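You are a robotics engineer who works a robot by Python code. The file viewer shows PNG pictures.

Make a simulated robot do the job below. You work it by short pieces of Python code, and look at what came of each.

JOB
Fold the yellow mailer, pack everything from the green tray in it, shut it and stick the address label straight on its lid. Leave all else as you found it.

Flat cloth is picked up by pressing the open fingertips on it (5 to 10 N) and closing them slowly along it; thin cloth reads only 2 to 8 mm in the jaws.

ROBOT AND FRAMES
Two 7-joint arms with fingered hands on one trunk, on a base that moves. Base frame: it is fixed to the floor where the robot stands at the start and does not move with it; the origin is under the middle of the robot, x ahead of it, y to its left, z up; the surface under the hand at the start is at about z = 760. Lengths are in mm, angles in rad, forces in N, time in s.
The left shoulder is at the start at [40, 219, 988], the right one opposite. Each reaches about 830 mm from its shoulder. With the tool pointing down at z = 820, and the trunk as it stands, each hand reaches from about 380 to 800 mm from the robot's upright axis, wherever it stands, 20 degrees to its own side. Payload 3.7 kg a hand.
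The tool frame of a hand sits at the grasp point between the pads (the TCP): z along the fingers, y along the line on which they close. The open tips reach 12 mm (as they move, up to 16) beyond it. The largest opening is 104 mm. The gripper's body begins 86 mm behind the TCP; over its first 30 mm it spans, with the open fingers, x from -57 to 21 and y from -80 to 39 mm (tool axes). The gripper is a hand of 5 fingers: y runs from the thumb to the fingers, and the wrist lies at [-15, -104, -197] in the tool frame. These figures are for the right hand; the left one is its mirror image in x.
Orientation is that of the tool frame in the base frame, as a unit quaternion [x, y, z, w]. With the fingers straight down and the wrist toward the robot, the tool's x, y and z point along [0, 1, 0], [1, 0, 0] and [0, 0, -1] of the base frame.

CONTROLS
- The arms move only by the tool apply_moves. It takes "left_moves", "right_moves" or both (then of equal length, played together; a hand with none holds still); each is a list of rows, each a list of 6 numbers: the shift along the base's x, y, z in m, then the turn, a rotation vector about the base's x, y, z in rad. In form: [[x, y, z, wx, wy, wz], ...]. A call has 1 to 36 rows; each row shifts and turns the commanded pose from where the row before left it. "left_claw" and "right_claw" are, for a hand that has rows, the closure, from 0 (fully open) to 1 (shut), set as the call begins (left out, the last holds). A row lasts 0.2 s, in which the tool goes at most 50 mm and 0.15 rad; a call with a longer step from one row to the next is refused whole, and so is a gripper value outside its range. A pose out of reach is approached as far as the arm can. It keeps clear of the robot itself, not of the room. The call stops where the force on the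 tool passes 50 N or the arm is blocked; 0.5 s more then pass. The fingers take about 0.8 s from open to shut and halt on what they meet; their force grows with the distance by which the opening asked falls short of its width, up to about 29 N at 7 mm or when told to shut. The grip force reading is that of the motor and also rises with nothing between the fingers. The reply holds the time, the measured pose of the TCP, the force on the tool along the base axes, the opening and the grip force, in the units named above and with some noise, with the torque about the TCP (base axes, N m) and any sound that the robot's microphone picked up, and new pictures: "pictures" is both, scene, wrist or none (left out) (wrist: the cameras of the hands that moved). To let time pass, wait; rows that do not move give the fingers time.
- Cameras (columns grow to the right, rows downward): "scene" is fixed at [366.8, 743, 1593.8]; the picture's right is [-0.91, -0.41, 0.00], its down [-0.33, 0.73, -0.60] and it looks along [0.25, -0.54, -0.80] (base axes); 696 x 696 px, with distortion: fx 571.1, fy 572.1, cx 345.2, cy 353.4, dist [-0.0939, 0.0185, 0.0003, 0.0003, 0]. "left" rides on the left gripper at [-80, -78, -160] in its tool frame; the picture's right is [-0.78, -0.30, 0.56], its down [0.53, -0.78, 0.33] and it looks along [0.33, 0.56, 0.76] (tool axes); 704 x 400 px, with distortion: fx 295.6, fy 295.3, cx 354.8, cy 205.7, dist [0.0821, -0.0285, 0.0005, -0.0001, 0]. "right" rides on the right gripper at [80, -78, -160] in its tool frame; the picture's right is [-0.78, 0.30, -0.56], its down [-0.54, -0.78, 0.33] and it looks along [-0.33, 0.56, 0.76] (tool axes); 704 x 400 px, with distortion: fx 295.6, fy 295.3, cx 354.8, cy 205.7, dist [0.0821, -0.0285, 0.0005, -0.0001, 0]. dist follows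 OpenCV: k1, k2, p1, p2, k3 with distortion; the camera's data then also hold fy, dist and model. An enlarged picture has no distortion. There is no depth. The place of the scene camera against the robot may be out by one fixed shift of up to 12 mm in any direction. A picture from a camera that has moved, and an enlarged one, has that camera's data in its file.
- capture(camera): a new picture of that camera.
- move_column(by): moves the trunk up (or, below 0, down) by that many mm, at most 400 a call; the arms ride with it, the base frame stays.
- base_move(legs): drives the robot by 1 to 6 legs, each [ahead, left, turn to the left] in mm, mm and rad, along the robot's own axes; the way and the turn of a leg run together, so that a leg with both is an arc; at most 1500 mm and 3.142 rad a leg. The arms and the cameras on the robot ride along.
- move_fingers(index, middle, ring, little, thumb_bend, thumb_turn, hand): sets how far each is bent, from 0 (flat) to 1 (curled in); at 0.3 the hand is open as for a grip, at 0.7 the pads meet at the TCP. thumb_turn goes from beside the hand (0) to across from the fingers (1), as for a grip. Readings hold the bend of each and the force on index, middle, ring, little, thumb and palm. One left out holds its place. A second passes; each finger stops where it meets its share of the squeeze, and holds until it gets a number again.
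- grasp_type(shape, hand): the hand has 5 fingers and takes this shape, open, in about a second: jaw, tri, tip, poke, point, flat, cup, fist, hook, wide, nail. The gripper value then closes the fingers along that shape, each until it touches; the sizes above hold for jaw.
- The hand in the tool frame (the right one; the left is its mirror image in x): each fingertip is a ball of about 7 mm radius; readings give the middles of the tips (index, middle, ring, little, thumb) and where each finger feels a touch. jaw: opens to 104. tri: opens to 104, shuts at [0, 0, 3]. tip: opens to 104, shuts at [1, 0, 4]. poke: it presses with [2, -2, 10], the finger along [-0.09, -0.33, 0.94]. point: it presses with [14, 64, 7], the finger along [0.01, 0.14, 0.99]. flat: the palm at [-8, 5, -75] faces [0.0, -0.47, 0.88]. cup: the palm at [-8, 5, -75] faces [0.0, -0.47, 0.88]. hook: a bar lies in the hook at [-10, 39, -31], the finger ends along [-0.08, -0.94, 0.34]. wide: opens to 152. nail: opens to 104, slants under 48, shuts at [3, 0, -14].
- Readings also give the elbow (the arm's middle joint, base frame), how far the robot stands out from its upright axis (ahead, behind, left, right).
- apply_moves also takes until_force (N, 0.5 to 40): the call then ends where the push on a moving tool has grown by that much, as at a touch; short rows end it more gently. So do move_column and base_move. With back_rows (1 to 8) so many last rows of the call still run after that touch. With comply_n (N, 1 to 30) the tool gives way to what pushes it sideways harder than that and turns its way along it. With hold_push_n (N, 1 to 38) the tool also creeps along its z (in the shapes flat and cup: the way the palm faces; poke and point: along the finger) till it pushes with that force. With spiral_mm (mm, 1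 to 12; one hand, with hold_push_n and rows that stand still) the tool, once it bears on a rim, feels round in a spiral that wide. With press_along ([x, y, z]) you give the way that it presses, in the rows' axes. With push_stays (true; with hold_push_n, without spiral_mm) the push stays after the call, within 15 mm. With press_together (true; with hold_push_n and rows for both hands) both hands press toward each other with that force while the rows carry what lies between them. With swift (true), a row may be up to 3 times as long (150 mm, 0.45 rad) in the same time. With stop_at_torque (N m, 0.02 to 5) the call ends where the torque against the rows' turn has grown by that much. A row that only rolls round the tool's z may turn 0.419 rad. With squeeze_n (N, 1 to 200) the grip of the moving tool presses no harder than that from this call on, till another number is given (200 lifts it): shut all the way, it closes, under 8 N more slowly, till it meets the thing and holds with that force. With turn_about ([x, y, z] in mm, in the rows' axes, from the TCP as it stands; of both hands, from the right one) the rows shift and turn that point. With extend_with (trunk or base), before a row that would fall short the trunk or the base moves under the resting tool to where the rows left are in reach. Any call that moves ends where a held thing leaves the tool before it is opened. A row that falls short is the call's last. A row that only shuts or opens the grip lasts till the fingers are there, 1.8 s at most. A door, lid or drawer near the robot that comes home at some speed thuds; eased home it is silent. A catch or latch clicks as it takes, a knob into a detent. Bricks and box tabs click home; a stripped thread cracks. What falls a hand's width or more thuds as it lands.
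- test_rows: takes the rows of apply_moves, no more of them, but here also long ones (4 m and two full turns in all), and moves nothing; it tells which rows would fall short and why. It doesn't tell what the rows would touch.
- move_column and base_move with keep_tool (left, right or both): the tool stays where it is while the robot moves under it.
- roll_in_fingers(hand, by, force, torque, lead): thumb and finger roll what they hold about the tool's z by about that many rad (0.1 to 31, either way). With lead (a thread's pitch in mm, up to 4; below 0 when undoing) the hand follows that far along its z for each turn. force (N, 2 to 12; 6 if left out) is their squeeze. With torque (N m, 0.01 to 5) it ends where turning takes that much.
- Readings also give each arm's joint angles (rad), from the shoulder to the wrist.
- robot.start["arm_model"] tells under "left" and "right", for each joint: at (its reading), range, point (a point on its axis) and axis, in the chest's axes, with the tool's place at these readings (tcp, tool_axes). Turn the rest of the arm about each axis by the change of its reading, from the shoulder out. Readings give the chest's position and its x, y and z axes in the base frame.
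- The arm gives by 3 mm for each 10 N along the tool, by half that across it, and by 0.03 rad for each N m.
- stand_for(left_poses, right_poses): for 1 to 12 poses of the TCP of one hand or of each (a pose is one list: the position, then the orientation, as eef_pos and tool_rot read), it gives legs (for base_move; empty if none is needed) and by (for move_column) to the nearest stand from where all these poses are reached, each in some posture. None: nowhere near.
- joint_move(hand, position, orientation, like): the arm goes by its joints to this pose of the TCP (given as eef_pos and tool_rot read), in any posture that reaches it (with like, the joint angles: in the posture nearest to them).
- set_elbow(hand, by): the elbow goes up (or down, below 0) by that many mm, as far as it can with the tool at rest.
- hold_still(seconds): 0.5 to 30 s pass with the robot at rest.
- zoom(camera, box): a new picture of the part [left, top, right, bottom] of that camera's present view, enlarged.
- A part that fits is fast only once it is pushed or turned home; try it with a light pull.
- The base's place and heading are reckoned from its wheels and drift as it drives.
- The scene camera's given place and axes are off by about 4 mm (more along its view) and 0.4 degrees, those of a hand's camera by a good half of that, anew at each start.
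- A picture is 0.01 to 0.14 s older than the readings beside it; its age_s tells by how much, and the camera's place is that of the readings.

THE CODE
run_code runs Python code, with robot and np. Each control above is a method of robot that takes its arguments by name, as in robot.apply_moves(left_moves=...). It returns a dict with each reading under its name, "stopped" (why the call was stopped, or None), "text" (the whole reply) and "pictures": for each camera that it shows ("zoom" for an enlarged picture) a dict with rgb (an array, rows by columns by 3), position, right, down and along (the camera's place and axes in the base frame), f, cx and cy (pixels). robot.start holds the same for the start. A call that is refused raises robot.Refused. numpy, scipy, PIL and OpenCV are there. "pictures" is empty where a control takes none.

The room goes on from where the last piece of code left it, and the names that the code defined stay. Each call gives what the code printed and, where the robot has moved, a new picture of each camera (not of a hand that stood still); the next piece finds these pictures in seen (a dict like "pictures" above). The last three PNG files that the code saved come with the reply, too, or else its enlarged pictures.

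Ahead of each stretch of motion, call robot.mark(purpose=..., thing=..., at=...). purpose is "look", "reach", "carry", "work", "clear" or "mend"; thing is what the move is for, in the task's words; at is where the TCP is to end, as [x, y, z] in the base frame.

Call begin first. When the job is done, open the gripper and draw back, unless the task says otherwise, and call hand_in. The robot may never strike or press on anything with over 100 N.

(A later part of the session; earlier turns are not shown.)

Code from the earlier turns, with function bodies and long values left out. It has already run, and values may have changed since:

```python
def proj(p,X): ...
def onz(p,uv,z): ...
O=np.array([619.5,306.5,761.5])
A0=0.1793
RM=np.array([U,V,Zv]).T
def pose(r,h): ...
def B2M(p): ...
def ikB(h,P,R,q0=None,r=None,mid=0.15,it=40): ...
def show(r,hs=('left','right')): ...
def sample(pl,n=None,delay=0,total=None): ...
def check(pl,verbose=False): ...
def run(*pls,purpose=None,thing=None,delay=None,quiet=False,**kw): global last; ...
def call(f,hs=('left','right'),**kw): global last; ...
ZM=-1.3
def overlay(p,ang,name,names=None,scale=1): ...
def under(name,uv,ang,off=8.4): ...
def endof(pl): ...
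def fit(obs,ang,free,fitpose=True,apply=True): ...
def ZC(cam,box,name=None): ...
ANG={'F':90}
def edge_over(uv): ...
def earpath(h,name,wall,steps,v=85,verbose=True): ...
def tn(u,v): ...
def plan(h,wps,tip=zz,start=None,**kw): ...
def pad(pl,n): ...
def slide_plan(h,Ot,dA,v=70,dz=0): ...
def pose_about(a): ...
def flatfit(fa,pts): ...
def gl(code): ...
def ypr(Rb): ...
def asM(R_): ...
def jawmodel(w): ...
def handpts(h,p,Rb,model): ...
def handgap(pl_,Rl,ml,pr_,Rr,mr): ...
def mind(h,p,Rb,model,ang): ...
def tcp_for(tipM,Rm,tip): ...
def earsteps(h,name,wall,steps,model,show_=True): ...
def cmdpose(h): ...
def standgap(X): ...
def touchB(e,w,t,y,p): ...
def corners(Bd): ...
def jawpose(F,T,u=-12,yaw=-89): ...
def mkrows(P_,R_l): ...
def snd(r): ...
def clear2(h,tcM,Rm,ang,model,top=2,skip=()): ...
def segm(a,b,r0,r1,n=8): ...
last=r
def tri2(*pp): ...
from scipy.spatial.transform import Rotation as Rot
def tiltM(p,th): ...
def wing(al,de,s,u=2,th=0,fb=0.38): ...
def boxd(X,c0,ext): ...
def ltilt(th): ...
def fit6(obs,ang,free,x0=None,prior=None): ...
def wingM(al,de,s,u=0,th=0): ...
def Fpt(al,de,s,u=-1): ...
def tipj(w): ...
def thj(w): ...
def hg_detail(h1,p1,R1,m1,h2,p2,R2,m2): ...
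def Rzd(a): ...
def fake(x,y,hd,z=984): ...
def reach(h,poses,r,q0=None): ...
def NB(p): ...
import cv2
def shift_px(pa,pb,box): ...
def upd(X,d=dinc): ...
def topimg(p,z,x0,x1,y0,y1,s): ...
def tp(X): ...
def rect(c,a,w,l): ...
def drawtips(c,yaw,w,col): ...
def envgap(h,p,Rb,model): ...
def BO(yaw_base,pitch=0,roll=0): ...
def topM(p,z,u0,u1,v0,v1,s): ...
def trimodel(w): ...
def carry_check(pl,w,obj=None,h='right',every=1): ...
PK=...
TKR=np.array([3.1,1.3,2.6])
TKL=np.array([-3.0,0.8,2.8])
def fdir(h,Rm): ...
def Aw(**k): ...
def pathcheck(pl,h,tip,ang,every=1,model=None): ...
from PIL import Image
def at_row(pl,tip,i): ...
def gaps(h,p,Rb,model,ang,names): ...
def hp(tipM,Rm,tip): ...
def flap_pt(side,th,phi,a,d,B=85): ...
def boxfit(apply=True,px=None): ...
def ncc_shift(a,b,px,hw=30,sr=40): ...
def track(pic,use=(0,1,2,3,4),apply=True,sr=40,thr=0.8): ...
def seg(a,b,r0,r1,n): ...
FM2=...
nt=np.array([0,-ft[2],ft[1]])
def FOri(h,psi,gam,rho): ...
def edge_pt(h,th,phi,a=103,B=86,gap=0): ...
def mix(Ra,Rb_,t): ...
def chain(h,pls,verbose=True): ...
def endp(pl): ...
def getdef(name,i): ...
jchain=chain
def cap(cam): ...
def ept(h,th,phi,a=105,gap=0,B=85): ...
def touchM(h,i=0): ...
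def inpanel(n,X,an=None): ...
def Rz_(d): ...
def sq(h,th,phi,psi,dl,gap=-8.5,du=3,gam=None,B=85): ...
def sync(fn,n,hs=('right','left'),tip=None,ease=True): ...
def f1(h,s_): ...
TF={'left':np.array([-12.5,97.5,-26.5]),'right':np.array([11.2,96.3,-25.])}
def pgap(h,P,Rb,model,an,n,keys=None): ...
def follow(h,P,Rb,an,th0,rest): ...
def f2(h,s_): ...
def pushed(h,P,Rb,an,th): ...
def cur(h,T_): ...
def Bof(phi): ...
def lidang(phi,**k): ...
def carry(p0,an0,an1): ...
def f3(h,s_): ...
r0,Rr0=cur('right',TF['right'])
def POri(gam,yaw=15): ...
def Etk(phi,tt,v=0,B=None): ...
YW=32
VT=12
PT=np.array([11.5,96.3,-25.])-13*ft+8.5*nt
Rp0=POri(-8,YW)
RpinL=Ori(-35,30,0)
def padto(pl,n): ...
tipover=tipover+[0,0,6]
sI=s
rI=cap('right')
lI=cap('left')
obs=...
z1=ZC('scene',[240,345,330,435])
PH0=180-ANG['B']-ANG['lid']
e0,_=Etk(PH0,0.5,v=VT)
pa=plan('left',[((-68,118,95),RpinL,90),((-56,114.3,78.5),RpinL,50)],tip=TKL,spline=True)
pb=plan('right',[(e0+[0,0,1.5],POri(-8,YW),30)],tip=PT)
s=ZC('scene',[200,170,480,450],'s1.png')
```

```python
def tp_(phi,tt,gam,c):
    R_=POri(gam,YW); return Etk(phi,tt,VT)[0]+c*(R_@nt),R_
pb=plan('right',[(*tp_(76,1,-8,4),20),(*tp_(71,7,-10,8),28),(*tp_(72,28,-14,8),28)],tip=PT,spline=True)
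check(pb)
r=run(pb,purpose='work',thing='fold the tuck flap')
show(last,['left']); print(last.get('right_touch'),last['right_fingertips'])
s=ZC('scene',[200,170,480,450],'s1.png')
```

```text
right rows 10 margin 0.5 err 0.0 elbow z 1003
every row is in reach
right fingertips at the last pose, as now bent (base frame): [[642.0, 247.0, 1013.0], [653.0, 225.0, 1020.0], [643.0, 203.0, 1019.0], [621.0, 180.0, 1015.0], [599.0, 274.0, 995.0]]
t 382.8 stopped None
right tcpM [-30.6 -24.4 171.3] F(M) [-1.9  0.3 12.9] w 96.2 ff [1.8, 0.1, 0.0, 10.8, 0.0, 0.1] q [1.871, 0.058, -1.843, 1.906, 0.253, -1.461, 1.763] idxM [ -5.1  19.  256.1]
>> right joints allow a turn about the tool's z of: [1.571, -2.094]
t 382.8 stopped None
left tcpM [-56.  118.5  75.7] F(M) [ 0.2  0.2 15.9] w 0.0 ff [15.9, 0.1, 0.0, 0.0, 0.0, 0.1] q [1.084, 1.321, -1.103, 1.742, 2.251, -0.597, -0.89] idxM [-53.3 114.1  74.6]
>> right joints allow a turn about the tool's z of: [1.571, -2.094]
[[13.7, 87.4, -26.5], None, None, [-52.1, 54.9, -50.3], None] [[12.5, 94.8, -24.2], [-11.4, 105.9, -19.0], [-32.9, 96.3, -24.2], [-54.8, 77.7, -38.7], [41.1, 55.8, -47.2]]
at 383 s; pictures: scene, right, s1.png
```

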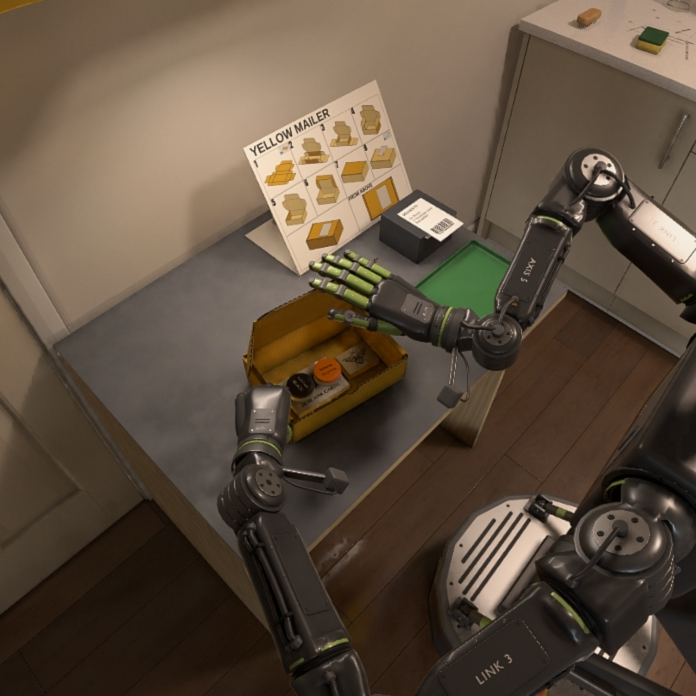

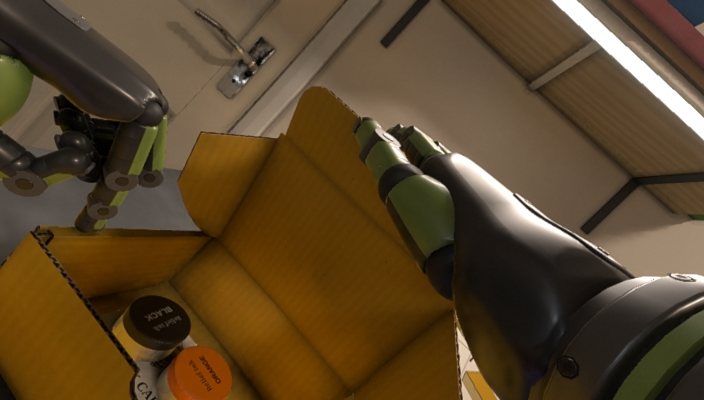

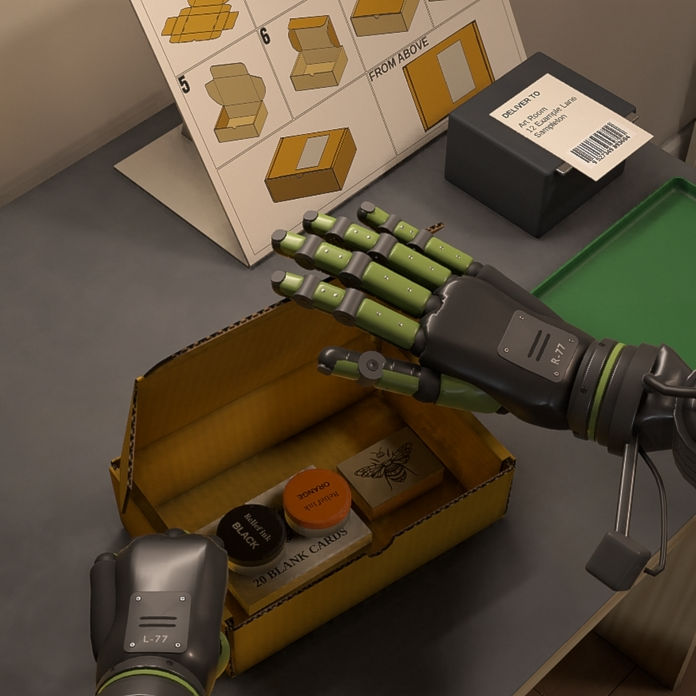

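```python
sJ=s; rJ=cap('right'); lJ=cap('left')
obs=[(sJ,'lid',(286.6,105.1),ZM,(137,380)),(rJ,'lid',(286.6,105.1),ZM,(280,134)),(rJ,'dL',(260,163.4),ZM,(201,132)),(rJ,'dL',(206,163.4),ZM,(178,181))]
an=Aw(B=88,lid=25,tuck=10)
fit(obs,an,['lid','dL'],False,True)
X=touchM('right'); print(X, touchM('right',3), inpanel('lid',X,an)-[286.6,0,0])
q=inpanel('lid',X,an)-[286.6,0,0]; an['tuck']=np.degrees(np.arctan2(q[2],q[0])); print(an['tuck'],180-an['B']-an['lid'])
overlay(sJ,an,'ov.png',names=['lid','tuck','dL','B']); overlay(rJ,an,'or.png',scale=2,names=['lid','tuck','dL','dR','B']); overlay(lJ,an,'ol.png',scale=2,names=['lid','tuck','dL','dR','B'])
```

```text
shift(M) [0. 0. 0.] turn deg 0.0 {'lid': 23.2, 'dL': 57.9} res mm [-1.2  1.   1.3 -0.9 -0.1 -0.5 -0.8  0.4]
[-11.1  16.1 251.9] [-10.7 -61.  252.1] [60.2 16.1 14.8]
13.796412182759463 68.7808514844373
at 383 s; pictures: ov.png, or.png, ol.png
```

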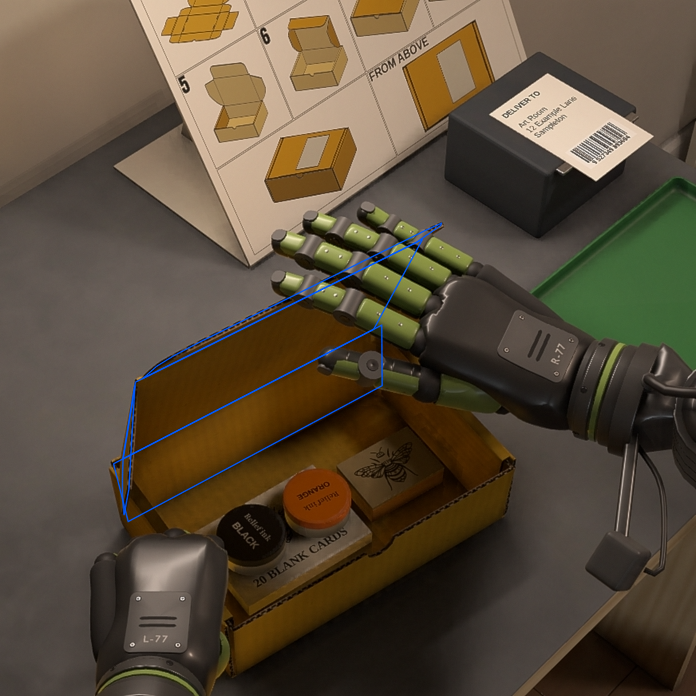

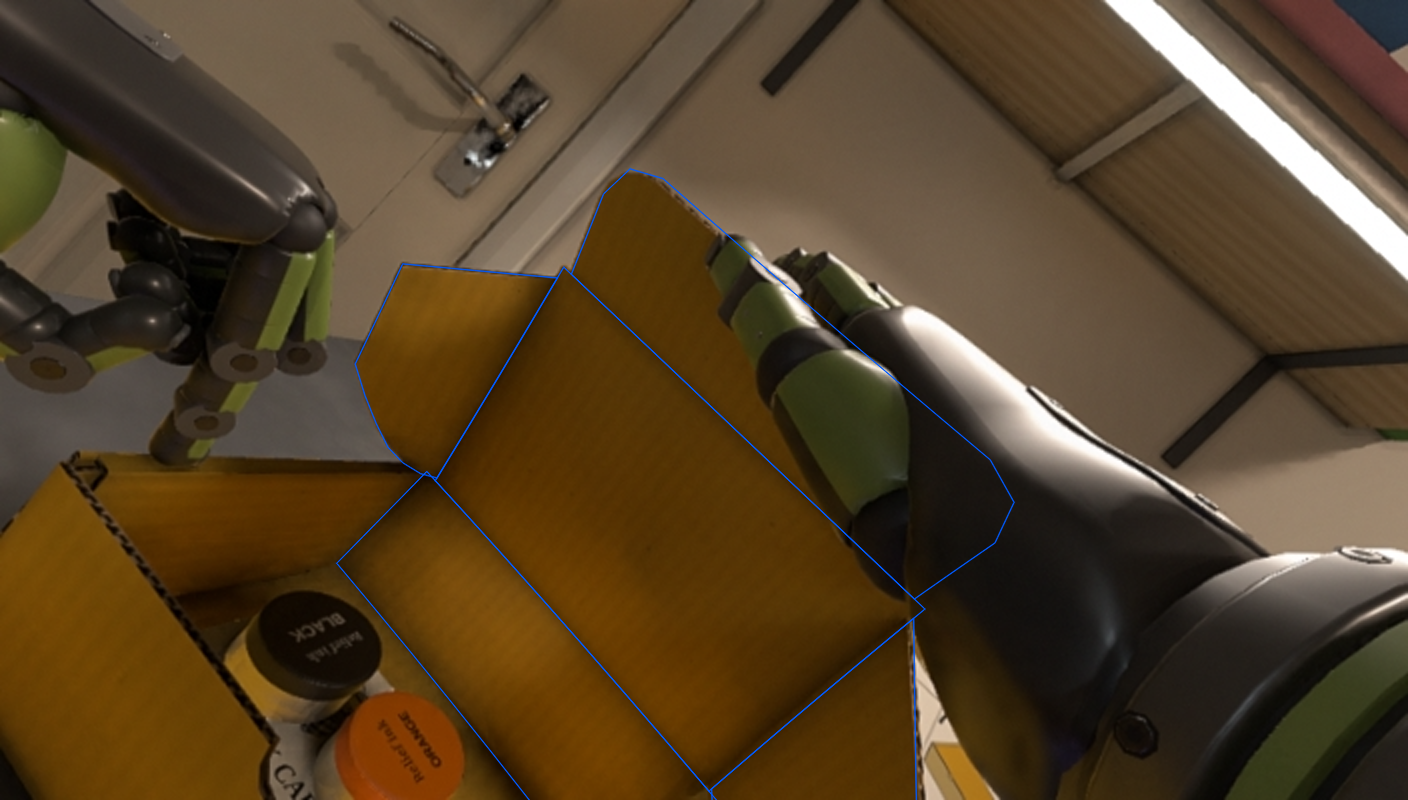

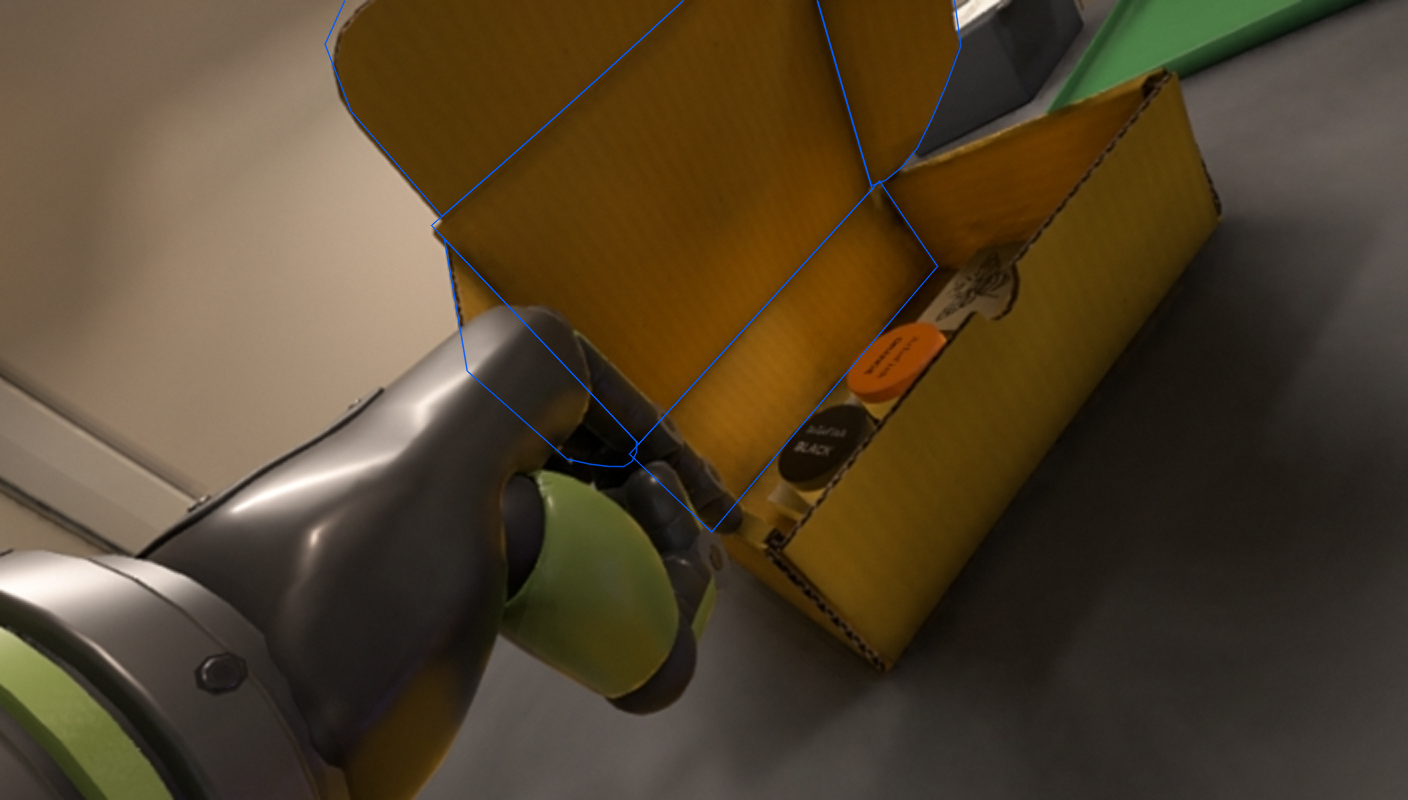

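```python
pb=plan('right',[(*tp_(73,50,-19,7),28),(*tp_(74,80,-22,4),45),(*tp_(75,103,-23,2),40)],tip=PT,spline=True)
check(pb)
r=run(pb,purpose='work',thing='fold the tuck flap')
show(last,['left']); print(last.get('right_touch'),last['right_fingertips'])
s=ZC('scene',[200,170,480,450],'s1.png')
```

```text
right rows 10 margin 0.47 err 0.0 elbow z 917
every row is in reach
right fingertips at the last pose, as now bent (base frame): [[637.0, 251.0, 947.0], [647.0, 229.0, 958.0], [638.0, 207.0, 958.0], [614.0, 184.0, 955.0], [597.0, 275.0, 922.0]]
t 385.4 stopped None
right tcpM [-23.1 -24.   99.6] F(M) [-2.6 -0.5  3.8] w 96.2 ff [0.9, 0.1, 0.7, 3.0, 0.0, 0.0] q [1.681, 0.002, -2.023, 1.845, -0.093, -1.552, 1.822] idxM [-11.8  19.8 187.2]
>> right joints allow a turn about the tool's z of: [1.222, -2.094]
t 385.4 stopped None
left tcpM [-54.  119.7  76.2] F(M) [ 5.5  1.8 17.7] w 0.0 ff [18.2, 0.1, 0.1, 0.0, 0.1, 0.0] q [1.079, 1.318, -1.103, 1.74, 2.253, -0.588, -0.894] idxM [-55.  117.   73.6]
>> right joints allow a turn about the tool's z of: [1.222, -2.094]
[[10.7, 92.4, -20.0], None, [-32.8, 95.2, -20.4], [-56.0, 74.1, -34.4], None] [[12.5, 94.8, -24.2], [-10.7, 106.0, -20.2], [-33.8, 97.7, -25.7], [-54.5, 76.7, -38.0], [41.1, 55.8, -47.2]]
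at 385 s; pictures: scene, right, left, s1.png
```

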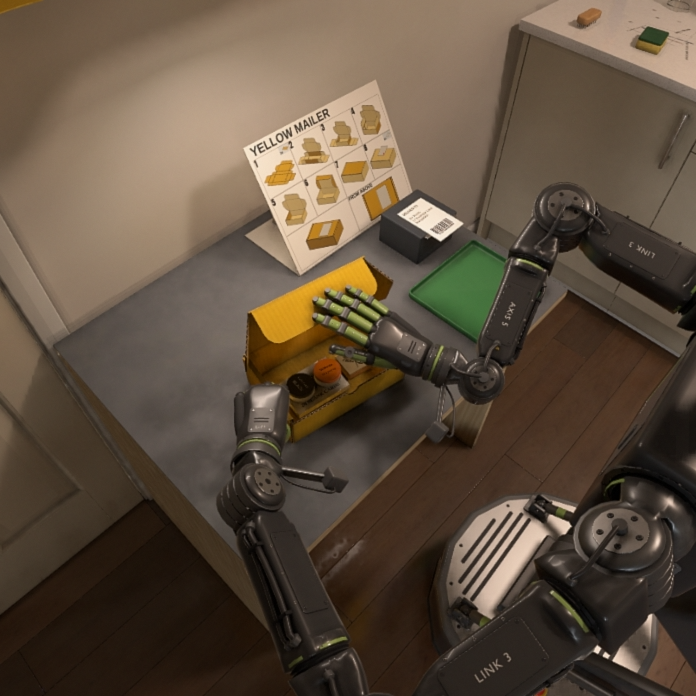

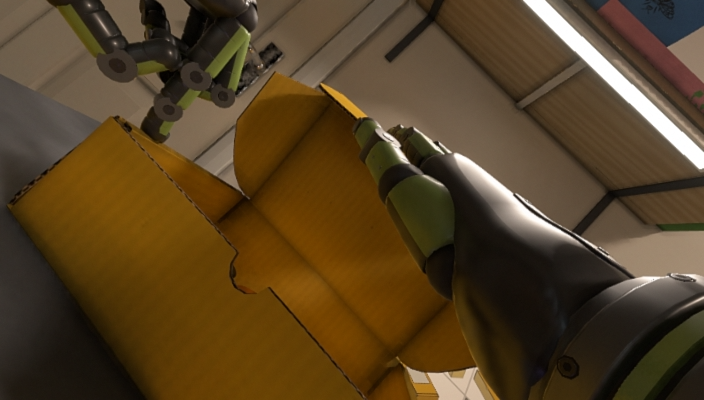

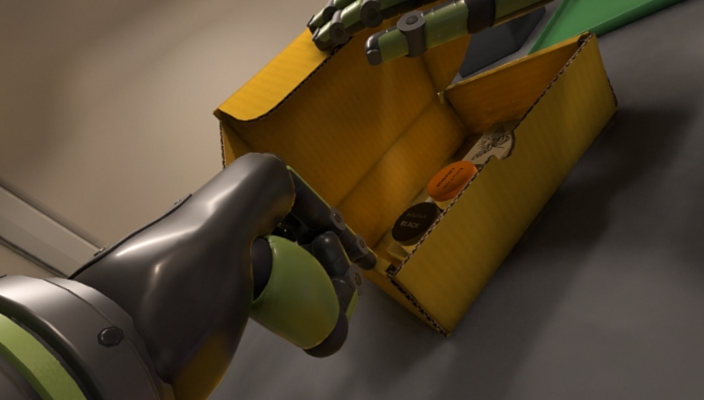

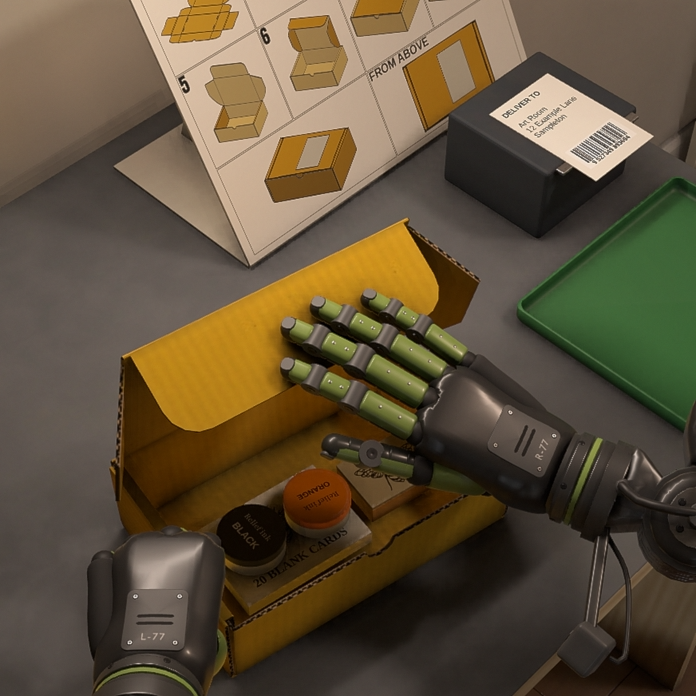

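```python
sK=s
obs=[(sK,'oL',(-75.4,183.5),ZM,(225,621)),(sK,'oL',(75.4,183.5),ZM,(110,463)),(sK,'lid',(286.6,105.1),ZM,(124,358)),(sK,'lid',(286.6,-105.1),ZM,(406,221)),(sK,'dR',(260,-163.4),ZM,(478,281)),(sK,'tuck',(350,78),ZM,(196,431))]
an=Aw(B=85,lid=20,tuck=95); fit(obs,an,['lid','dR','tuck'],False,True)
ANG.update(dR=an['dR'],tuck=48)
PK['thumb']=np.vstack([PK['thumb'][:-1],[[-6,-21.5,-31,10]]])
TK={'left':TKL,'right':TKR}
def grip(h,phi,a0,vb,gam,psi=15,rho=12,off=8.3,**k):
    an=lidang(phi,**k); sg=1 if h=='left' else -1
    return under('lid',(142.3+a0,sg*vb),an,off),FOri(h,psi,gam,rho),an
def thflap(h,P,Rb,an):
    n_='dL' if h=='left' else 'dR'
    for th in range(130,40,-1):
        if pgap(h,P,Rb,PK,{**an,n_:th},n_,['thumb','curl'])<0: return th+1
    return 40
for h in ('right','left'):
  poses=[]
  for phi,a0,vb,gam in ((76,100,125,4),(76,100,110,4),(76,100,100,4),(76,100,91,4),(66,97,91,4),(56,94,91,5),(45,92,93,12),(28,92,94,20),(8,92,94,25)):
    p,Rm,an=grip(h,phi,a0,vb,gam,tuck=48); P,Rb=hp(p,Rm,TK[h]); th=thflap(h,P,Rb,an); poses.append((P,Rb))
    n_='dL' if h=='left' else 'dR'; q=inpanel(n_,B2M(P+Rb@np.array([6 if h=='right' else -6,-21.5,-31])),{**an,n_:th})
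    if h=='right': print(phi,p.round(0),'flap',th,'a,d',round(q[0]-142.3),round(abs(q[1])-105.1),gaps(h,P,Rb,PK,{**an,n_:max(th,90 if phi<70 else 0)},['lid','tuck','oR','bR','F']),envgap(h,P,Rb,PK)[:18])
  pls=[]; st=cmdpose(h)
  for P,Rb in [poses[0],poses[3],poses[5],poses[7],poses[8]]: pls.append(plan(h,[(B2M(P),RM.T@Rb,50)],start=st)); st=endp(pls[-1])
  jchain(h,pls)
```

```text
shift(M) [0. 0. 0.] turn deg 0.0 {'lid': 20.9, 'dR': 59.3, 'tuck': 133.7} res mm [ 0.5  2.2  0.6  1.8 -1.9  1.2  0.9 -0.8  0.2  0.1  0.  -0. ]
76 [  64. -125.  165.] flap 42 a,d 116 46 index/lid 13 thumb/lid 36 index/tuck 43 thumb/tuck 48 table 122 tray 106
76 [  64. -110.  165.] flap 59 a,d 116 33 index/lid 1 thumb/lid 23 thumb/tuck 37 index/tuck 38 table 122 tray 107
76 [  64. -100.  165.] flap 77 a,d 116 25 index/lid -0 thumb/lid 16 curl/lid 29 thumb/tuck 29 table 122 tray 108
76 [ 64. -91. 165.] flap 100 a,d 116 20 index/lid 0 thumb/lid 12 curl/lid 20 thumb/tuck 24 table 122 tray 109
66 [ 46. -91. 159.] flap 102 a,d 118 17 index/lid 0 thumb/lid 9 curl/lid 20 thumb/tuck 20 table 115 tray 103
56 [ 29. -91. 149.] flap 106 a,d 120 12 index/lid 0 thumb/lid 5 thumb/tuck 16 curl/lid 20 table 110 tray 99 
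45 [ 15. -93. 138.] flap 131 a,d 124 -3 thumb/lid -1 index/lid -0 thumb/tuck 11 curl/lid 22 table 102 tray 107
28 [ -3. -94. 117.] flap 40 a,d 127 1 index/lid 0 thumb/lid 3 thumb/tuck 14 curl/lid 23 table 86 tray 95 i
8 [-16. -94.  88.] flap 40 a,d 123 -9 index/lid 0 index/bR 16 thumb/lid 16 index/oR 18 table 59 tray 77 i
right q [ 0.7  0.3 -0.7  2.  -0.1 -1.1  2.1] worst [0.4 1. ] err 0.0 elbow [ 222. -109.  777.]
right q [ 0.7  0.1 -0.7  1.9 -0.1 -1.1  2. ] worst [0.5 1. ] err 0.0 elbow [235. -58. 762.]
right q [ 0.6  0.1 -0.7  2.  -0.2 -1.1  1.9] worst [0.5 1. ] err 0.0 elbow [214. -37. 739.]
right q [ 0.6  0.  -0.7  2.1 -0.1 -1.4  1.9] worst [0.4 1. ] err 0.0 elbow [218. -19. 737.]
right q [ 0.6  0.  -0.7  2.1 -0.1 -1.5  1.9] worst [0.4 1. ] err 0.0 elbow [208. -17. 730.]
left q [ 0.9  0.8 -0.4  1.2  1.9 -0.9  0.4] worst [0.6 4. ] err 0.0 elbow [413. 598. 858.]
left q [ 0.8  0.7 -0.3  1.3  1.8 -0.9  0.5] worst [0.9 4. ] err 0.0 elbow [408. 586. 838.]
left q [ 0.7  0.7 -0.2  1.5  1.7 -0.9  0.6] worst [1. 3.] err 0.0 elbow [382. 604. 817.]
left q [ 0.7  0.8 -0.3  1.6  1.6 -1.   0.8] worst [0.9 3. ] err 0.0 elbow [373. 632. 834.]
left q [ 0.6  0.9 -0.3  1.6  1.6 -1.1  0.9] worst [0.9 3. ] err 0.0 elbow [365. 639. 832.]
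at 385 s; pictures: scene
```

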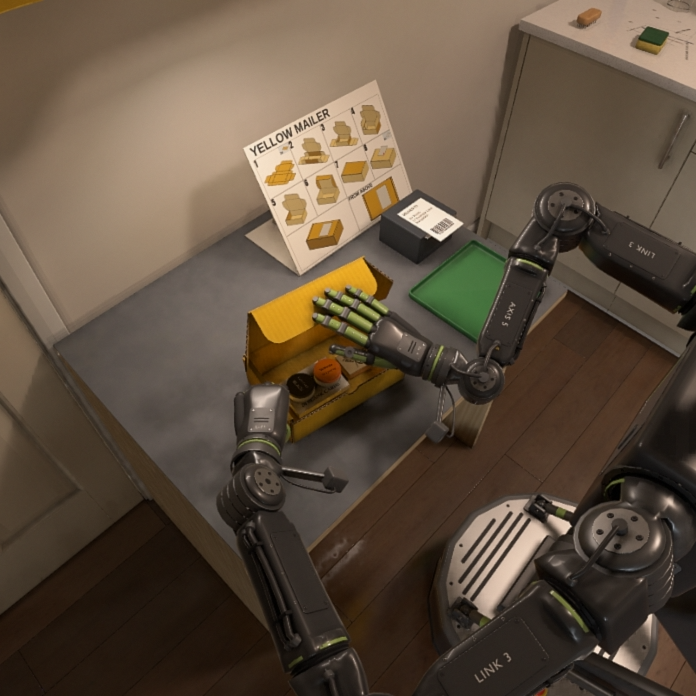

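```python
sc=cap('scene'); E1=onz(sc,(270,587),760)[0]; E2=onz(sc,(563,293),760)[0]; print('table edge',E1,E2)
q=inpanel('lid',touchM('right',2),an)-[286.6,0,0]; print('tuck now',np.degrees(np.arctan2(q[2],q[0])).round(0),np.hypot(q[0],q[2]).round(0))
ANG.update(B=85,lid=18.5,tuck=48,dR=58)
GR=dict(psi=15,rho=22)
r0,Rr0=cur('right',TF['right']); l0,Rl0=cur('left',TKL); print(r0,l0)
pR,RgR,_=grip('right',76,100,182,3,off=12,**GR); pL,RgL,_=grip('left',76,100,150,3,off=12,**GR)
pR=pR+[-12,0,0]
tipR=pR+RgR@(TF['right']-TKR); print(pR,tipR)
pb=plan('right',[(r0+[-24,-2,18],Rr0,60),((-58,-15,216),mix(Rr0,RgR,0.1),120),((-50,-110,212),mix(Rr0,RgR,0.4),190),((30,-215,195),mix(Rr0,RgR,0.8),200),(tipR,RgR,170)],tip=TF['right'],spline=True)
pa=plan('left',[((-58,118,95),Rl0,70),((-35,160,135),mix(Rl0,RgL,0.45),150),((25,178,160),mix(Rl0,RgL,0.85),150),(pL,RgL,110)],tip=TKL,spline=True)
check(pb); check(pa)
for P,R_ in zip(*sample(pb)):
    Rb=R_.as_matrix(); print(B2M(P+Rb@TF['right']),gaps('right',P,Rb,FM2,Aw(tuck=90),['tuck'])[:16],gaps('right',P,Rb,FM2,Aw(tuck=68),['tuck'])[:16],gaps('right',P,Rb,FM2,ANG,['dR','lid','tuck','F']),envgap('right',P,Rb,FM2))
pathcheck(pa,'left',TKL,ANG)
```

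```text
table edge [551.5 587.  760. ] [ 286.1 -157.   760. ]
tuck now -119.0 136.0
[ -5.2  19.  186.3] [-56.6 113.2  59.7]
[  55.7 -182.   166.4] [ 133.4 -233.6  200.2]
right rows 17 margin 0.09 err 0.0 elbow z 795
every row is in reach
right fingertips at the last pose, as now bent (base frame): [[627.0, -37.0, 963.0], [633.0, -50.0, 942.0], [620.0, -54.0, 922.0], [594.0, -53.0, 902.0], [589.0, -9.0, 990.0]]
left rows 14 margin 0.54 err 0.0 elbow z 885
every row is in reach
left fingertips at the last pose, as now bent (base frame): [[766.0, 325.0, 930.0], [774.0, 376.0, 934.0], [776.0, 389.0, 921.0], [777.0, 400.0, 912.0], [769.0, 366.0, 945.0]]
[ -5.2  19.  186.3] mid/tuck -5 ring mid/tuck 7 ring/ ring/tuck 16 mid/tuck 17 ring/lid 23 lit/tuck 24 table 63 tray 195209 items 195237 disp 173608 label 198853 stand 269
[-13.6  19.5 193.1] lit/tuck -8 ring mid/tuck 2 ring/ ring/tuck 14 mid/tuck 15 lit/tuck 22 ring/lid 29 table 70 tray 199936 items 199963 disp 177583 label 202975 stand 280
[-22.7  18.9 200. ] lit/tuck -0 ring mid/tuck -4 ring ring/tuck 12 mid/tuck 13 lit/tuck 21 idx/tuck 30 table 77 tray 203709 items 203737 disp 180658 label 206174 stand 291
[-32.6  15.3 206.3] lit/tuck 8 ring/ mid/tuck -8 ring ring/tuck 12 mid/tuck 13 lit/tuck 21 idx/tuck 30 table 83 tray 204879 items 204907 disp 181406 label 206984 stand 303
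[-48.    1.6 213. ] lit/tuck 17 ring ring/tuck 1 mid/ ring/tuck 16 mid/tuck 17 lit/tuck 27 idx/tuck 37 table 90 tray 199110 items 199138 disp 175766 label 201274 stand 320
[-59.3 -18.  216.3] ring/tuck 25 lit ring/tuck 12 mid ring/tuck 25 mid/tuck 25 lit/tuck 37 idx/tuck 46 table 93 tray 187279 items 187307 disp 164143 label 189500 stand 333
[-64.6 -44.4 217.5] ring/tuck 27 mid ring/tuck 18 mid mid/tuck 31 ring/tuck 32 idx/tuck 51 lit/tuck 51 table 96 tray 172695 items 172723 disp 149404 label 174593 stand 340
[-62.  -71.9 216.3] mid/tuck 29 ring mid/tuck 19 ring mid/tuck 31 ring/tuck 40 idx/tuck 49 lit/dR 52 table 97 tray 158453 items 158482 disp 134069 label 159176 stand 339
[-53.9 -99.6 213.4] mid/tuck 29 ring mid/tuck 24 idx/ mid/tuck 36 ring/dR 40 idx/tuck 46 lit/dR 50 table 97 tray 145303 items 145332 disp 118813 label 143941 stand 334
[ -42.5 -127.6  209.4] mid/tuck 43 idx/ idx/tuck 39 mid/ ring/dR 36 mid/dR 36 idx/tuck 49 mid/tuck 50 table 98 tray 133341 items 133370 disp 103590 label 128854 stand 325
[ -28.6 -154.5  204.9] idx/tuck 57 mid/ idx/tuck 56 mid/ mid/dR 36 idx/dR 45 ring/dR 47 idx/tuck 62 table 99 tray 124032 items 124061 disp 89654 label 115226 stand 314
[ -12.2 -178.8  200.6] idx/tuck 73 mid/ idx/tuck 73 thum idx/dR 48 mid/dR 51 ring/dR 65 thumb/dR 76 table 101 tray 119233 items 119262 disp 78831 label 104943 stand 301
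[   7.1 -199.2  197.1] idx/tuck 91 thum idx/tuck 92 thum idx/dR 62 mid/dR 71 thumb/dR 74 ring/dR 84 table 105 tray 120170 items 120199 disp 72906 label 99714 stand 286
[  29.5 -214.7  195. ] thumb/tuck 101 i thumb/tuck 99 id thumb/dR 76 idx/dR 79 mid/dR 88 ring/dR 99 table 111 tray 127701 items 127731 disp 74081 label 101426 stand 268
[  58.9 -225.6  194.9] thumb/tuck 109 i thumb/tuck 108 i thumb/dR 85 idx/dR 95 mid/dR 102 thumb/tuck 109 table 117 tray 140315 items 140345 disp 81453 label 108908 stand 245
[  90.8 -230.9  196.7] thumb/tuck 116 i thumb/tuck 115 i thumb/dR 96 idx/dR 107 thumb/lid 111 rest/dR 111 table 125 tray 158566 items 158595 disp 96726 label 123937 stand 219
[ 119.9 -233.   199. ] thumb/tuck 122 i thumb/tuck 122 i thumb/dR 104 rest/dR 117 idx/dR 117 thumb/lid 117 table 133 tray 177168 items 177197 disp 113819 label 140724 stand 196
[ 133.4 -233.6  200.2] thumb/tuck 126 i thumb/tuck 126 i thumb/dR 107 rest/dR 115 thumb/lid 121 idx/dR 123 table 134 tray 186072 items 186102 disp 122206 label 148969 stand 186
l [-56.6 113.2  59.7] index/eFL -8 index/bL -8 index/oL -7 
l [-57.6 113.6  72.2] index/bL -3 index/oL -3 index/iL -1 
l [-58.3 115.2  85.7] index/bL 11 index/oL 11 index/iL 11 
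l [-57.7 119.6  98.3] index/bL 24 index/oL 24 index/iL 25 
l [-55.4 127.2 109.1] index/bL 36 index/oL 36 index/iL 38 
l [-51.2 137.  118.3] curl/dL 43 index/bL 48 index/oL 48 
l [-45.1 147.7 126.4] curl/dL 46 index/oL 60 index/bL 60 
l [-36.9 158.  133.6] index/dL 45 index/oL 71 index/bL 71 
l [-24.9 168.1 141.2] index/dL 39 index/bL 83 index/oL 83 
l [-10.1 175.6 148.4] index/dL 36 index/lid 90 index/oL 94 
l [  5.9 179.4 154.5] index/dL 36 index/lid 82 index/tuck 94 
l [ 21.9 178.7 159.2] index/dL 38 index/lid 73 index/tuck 87 
l [ 39.7 171.7 163. ] index/dL 40 index/lid 61 index/tuck 76 
l [ 56.9 159.3 165.3] thumb/dL 38 index/lid 46 index/tuck 65 
l [ 67.7 150.  166.4] thumb/dL 35 index/lid 38 index/tuck 60
at 385 s; pictures: scene
```

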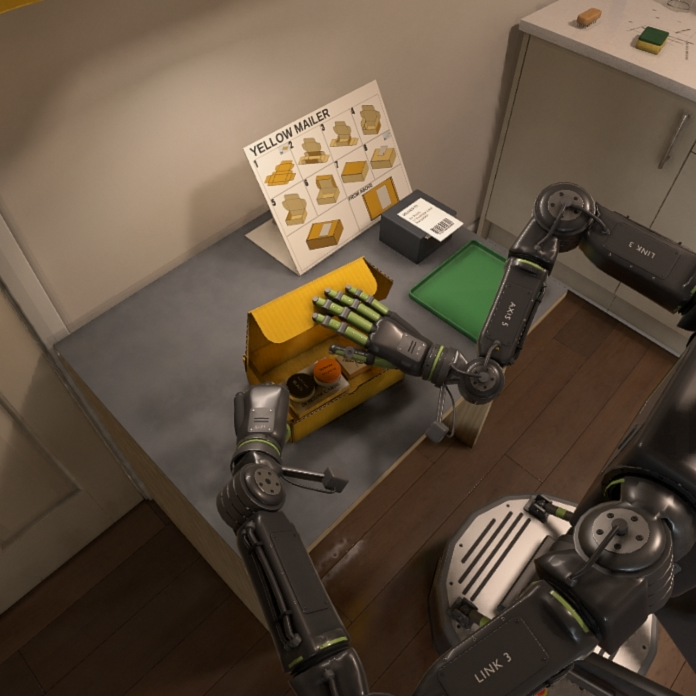

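```python
E1=np.array([0.941,-0.337,0]); E2=np.array([-0.337,-0.941,0])
an=Aw(B=85,lid=20.9); q=inpanel('lid',touchM('right',2),an)-[286.6,0,0]; print('tuck now',np.degrees(np.arctan2(q[2],q[0])).round(0),np.hypot(q[0],q[2]).round(0))
pR=np.array([50,-180,166.]); tipR=pR+RgR@(TF['right']-TKR)
pb=plan('right',[(r0+[-24,-2,18],Rr0,60),((-52,-20,215),mix(Rr0,RgR,0.03),120),((-35,-115,212),mix(Rr0,RgR,0.25),190),((45,-205,198),mix(Rr0,RgR,0.68),200),(tipR,RgR,170)],tip=TF['right'],spline=True)
check(pb)
q=np.array(last['right_joint angles'])
for P,R_ in zip(*sample(pb)):
    Rb=R_.as_matrix(); q,ep,er,pts=ikB('right',P,Rb,q,mid=0.05,it=12); print(B2M(P+Rb@TF['right']),q.round(1),gaps('right',P,Rb,FM2,ANG,['dR','lid','tuck','F'])[:28],envgap('right',P,Rb,FM2))
```

```text
tuck now 94.0 29.0
right rows 17 margin 0.15 err 0.0 elbow z 811
every row is in reach
right fingertips at the last pose, as now bent (base frame): [[623.0, -32.0, 963.0], [629.0, -45.0, 942.0], [616.0, -50.0, 922.0], [590.0, -49.0, 902.0], [585.0, -5.0, 990.0]]
[ -5.2  19.  186.3] [ 1.6  0.  -2.   1.8 -0.1 -1.5  1.7] ring/tuck 16 mid/tuck 17 rin table 63 tray 128 items 137 disp 300 label 301 stand 269
[-13.8  19.7 193.1] [ 1.6  0.1 -1.9  1.8 -0.2 -1.5  1.7] ring/tuck 14 mid/tuck 15 lit table 70 tray 136 items 146 disp 309 label 308 stand 280
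[-22.9  19.2 200. ] [ 1.5  0.1 -1.8  1.9 -0.2 -1.6  1.6] ring/tuck 12 mid/tuck 13 lit table 77 tray 145 items 154 disp 317 label 315 stand 291
[-32.5  14.9 206.3] [ 1.5  0.1 -1.8  1.9 -0.2 -1.6  1.5] ring/tuck 11 mid/tuck 12 lit table 83 tray 151 items 160 disp 321 label 321 stand 303
[-45.1  -1.5 212.6] [ 1.4  0.1 -1.7  2.  -0.3 -1.6  1.5] ring/tuck 13 mid/tuck 15 lit table 90 tray 154 items 164 disp 317 label 322 stand 319
[-52.7 -23.  215.3] [ 1.4  0.2 -1.7  2.1 -0.3 -1.7  1.4] ring/tuck 17 mid/tuck 19 lit table 92 tray 152 items 161 disp 305 label 313 stand 330
[-54.6 -54.9 216.4] [ 1.3  0.2 -1.6  2.2 -0.3 -1.7  1.4] mid/tuck 21 ring/tuck 23 idx table 93 tray 148 items 157 disp 282 label 287 stand 335
[-46.2 -90.  214.7] [ 1.2  0.3 -1.6  2.3 -0.4 -1.6  1.5] mid/tuck 22 idx/tuck 36 ring table 93 tray 134 items 138 disp 252 label 255 stand 330
[ -33.3 -118.3  211.6] [ 1.1  0.4 -1.5  2.3 -0.4 -1.6  1.5] ring/dR 35 mid/tuck 35 idx/t table 91 tray 119 items 123 disp 224 label 226 stand 320
[ -20.7 -140.   208.4] [ 1.   0.5 -1.4  2.3 -0.4 -1.5  1.6] mid/dR 33 idx/dR 40 ring/dR  table 91 tray 111 items 113 disp 202 label 202 stand 309
[  -6.2 -160.2  205. ] [ 1.   0.5 -1.3  2.4 -0.4 -1.5  1.7] idx/dR 37 mid/dR 42 ring/dR  table 92 tray 104 items 104 disp 180 label 179 stand 297
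[  10.1 -178.5  201.9] [ 0.9  0.5 -1.2  2.4 -0.3 -1.4  1.7] idx/dR 46 mid/dR 57 thumb/dR table 95 tray 100 items 98 disp 159 label 157 stand 283
[  28.3 -194.2  199.3] [ 0.8  0.6 -1.1  2.4 -0.3 -1.4  1.8] thumb/dR 57 idx/dR 61 mid/dR table 98 tray 99 items 95 disp 139 label 138 stand 268
[  48.3 -206.8  197.8] [ 0.8  0.6 -1.   2.3 -0.2 -1.3  1.9] thumb/dR 64 idx/dR 76 mid/dR table 104 tray 102 items 96 disp 121 label 121 stand 252
[  69.4 -216.   197.5] [ 0.8  0.6 -1.   2.3 -0.1 -1.2  1.9] thumb/dR 75 idx/dR 89 thumb/ table 112 tray 108 items 101 disp 106 label 109 stand 235
[  91.8 -223.1  198.1] [ 0.8  0.5 -0.9  2.2 -0.  -1.2  1.9] thumb/dR 87 idx/dR 100 thumb table 121 tray 111 items 108 disp 94 label 101 stand 217
[ 114.8 -228.7  199.1] [ 0.8  0.5 -0.8  2.2  0.  -1.2  2. ] thumb/dR 98 thumb/lid 111 id table 131 tray 116 items 112 disp 85 label 98 stand 200
[ 127.7 -231.6  199.8] [ 0.8  0.5 -0.7  2.1  0.1 -1.1  2. ] thumb/dR 104 rest/dR 115 thu table 134 tray 121 items 115 disp 83 label 96 stand 190
at 385 s; pictures: scene
```

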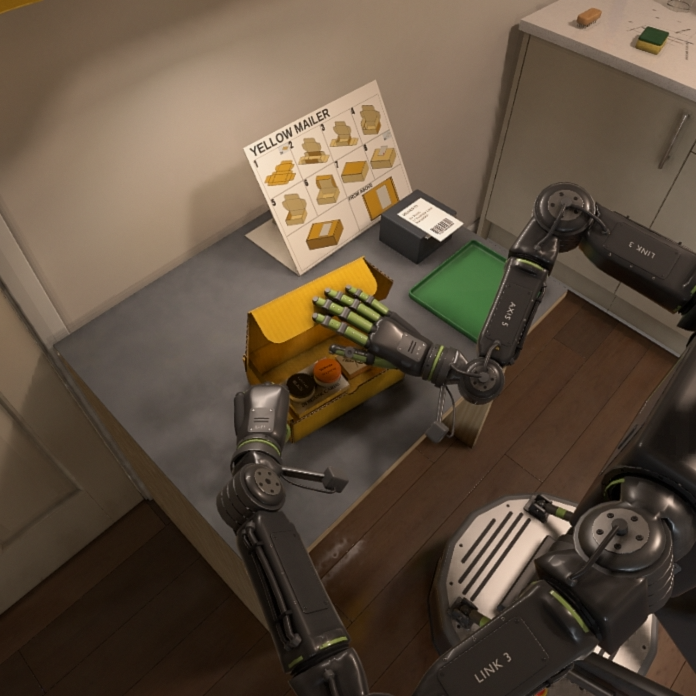

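```python
P,Rb=pose(last,'left'); st=(P+[0,0,-5.5],Rb)
pa=plan('left',[((-57,119,96),Rl0,70),((-35,160,135),mix(Rl0,RgL,0.45),150),((25,178,160),mix(Rl0,RgL,0.85),150),(pL,RgL,110)],tip=TKL,spline=True,start=st)
print(pa['n'],pb['n'])
r=run(pb,pa,purpose='reach',thing='lid and dust flaps of the yellow mailer',delay={'left':5})
r=call('grasp_type',hs=['right'],shape='poke',hand='right')
s=ZC('scene',[200,170,480,450],'s1.png')
```

```text
13 17
t 389.7 stopped None
right tcpM [  46.3 -183.6  164.6] F(M) [ 0.3 -0.5  0.1] w 0.3 ff [0.0, 0.1, 0.0, 0.0, 0.0, 0.0] q [1.447, 0.773, -1.534, 2.169, 0.08, -1.11, 2.695] idxM [ 126.1 -231.2  201.2]
left tcpM [ 64.5 151.2 155.5] F(M) [ 1.  -0.3  0.1] w 0.0 ff [0.0, 0.1, 0.1, 0.0, 0.0, 0.0] q [1.148, 0.939, -0.944, 1.121, 2.424, -0.768, 0.016] idxM [ 66.  147.3 156.2]
>> left joints allow a turn about the tool's z of: [0.698, -1.571]
>> right joints allow a turn about the tool's z of: [1.571, -1.222]
t 390.6 stopped None
right tcpM [  46.3 -183.2  164.7] F(M) [-0.8 -0.8  1.2] w 0.3 ff [0.0, 0.0, 0.0, 0.1, 0.1, 0.0] q [1.447, 0.773, -1.534, 2.169, 0.08, -1.11, 2.695] idxM [  51.6 -180.2  166.3]
at 391 s; pictures: scene, right, left, s1.png
```

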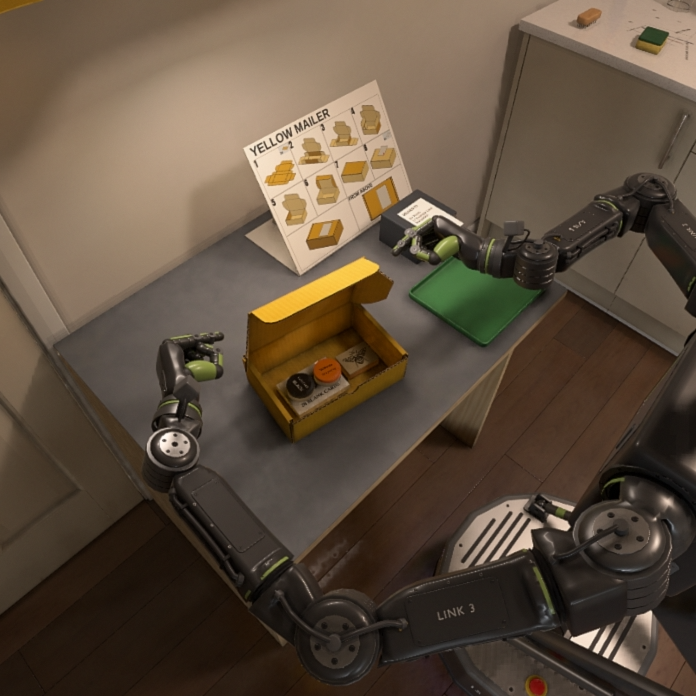

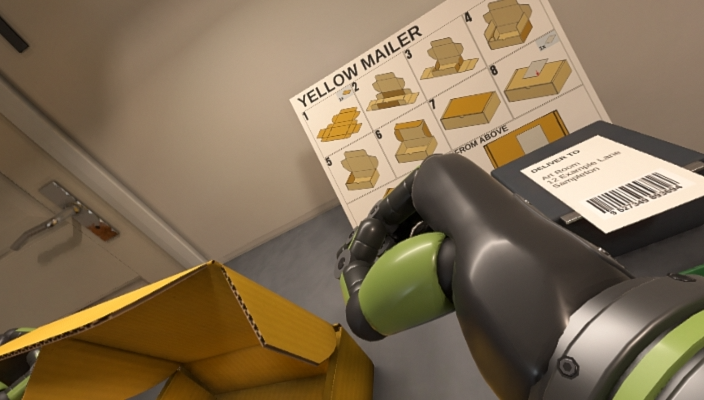

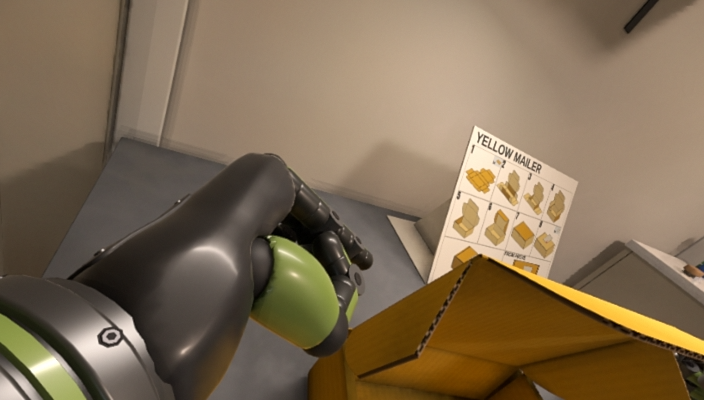

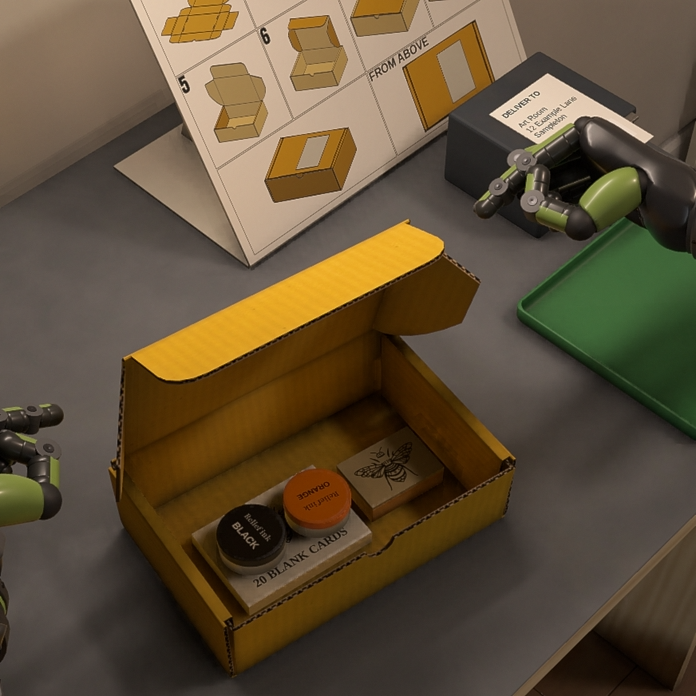

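```python
sL=ZC('scene',[200,170,480,450]); rL=cap('right'); lL=cap('left')
obs=[(sL,'oL',(-75.4,183.5),ZM,(225,623)),(sL,'oL',(-75.4,115.1),ZM,(232,674)),(sL,'oR',(-75.4,-183.5),ZM,(514,460)),(sL,'oR',(-75.4,-115.1),ZM,(505,513)),(sL,'oL',(75.4,183.5),ZM,(110,465)),
(sL,'lid',(286.6,105.1),ZM,(125,359)),(sL,'lid',(286.6,-105.1),ZM,(407,222)),(sL,'dR',(260,-163.4),ZM,(479,282)),(sL,'dR',(206,-163.4),ZM,(462,321)),(sL,'tuck',(350,78),ZM,(187,381)),
(rL,'lid',(286.6,-105.1),ZM,(213,261)),(rL,'dR',(260,-163.4),ZM,(264,345)),(lL,'lid',(286.6,105.1),ZM,(480,255)),(lL,'dL',(260,163.4),ZM,(417,357))]
fit(obs,ANG,['lid','dR','dL','tuck'],True,True); print(O,np.degrees(A0))
def drawhand(pic,h,model,name,keys=('index','thumb'),im=None):
    im=pic['rgb'].copy() if im is None else im; P,Rb=pose(last,h); X=handpts(h,P,Rb,{k:model[k] for k in keys})
    for x in X:
        c=proj(pic,x[:3])[0]; rr=x[3]*pic['f']/((x[:3]-pic['position'])@pic['along']); cv2.circle(im,(int(c[0]),int(c[1])),int(rr),(0,255,255),1,cv2.LINE_AA)
    Image.fromarray(im).save(name)
zl=ZC('scene',[155,310,245,400]); zr=ZC('scene',[385,195,475,285])
drawhand(zl,'left',PK,'o1.png'); drawhand(zr,'right',PK,'o2.png')
overlay(sL,ANG,'ov.png',names=['lid','tuck','dL','dR','B','oL','oR','F'])
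```

```text
shift(M) [0.1 0.6 0. ] turn deg -0.31 {'lid': 21.1, 'dR': 58.2, 'dL': 61.4, 'tuck': 49.8} res mm [-0.7  1.  -0.6  1.1 -1.9 -0.1 -1.7  2.1  0.1  0.1 -2.9  0.8  0.6 -0.6  0.1 -0.3 -0.9 -0.4 10.4 -3.6  0.2  1.6 -0.2  0.1 -2.1 -1.5  0.4 -0.5]
[632.9 231.5 762.6] -31.265116974735193
at 391 s; pictures: o1.png, o2.png, ov.png
```

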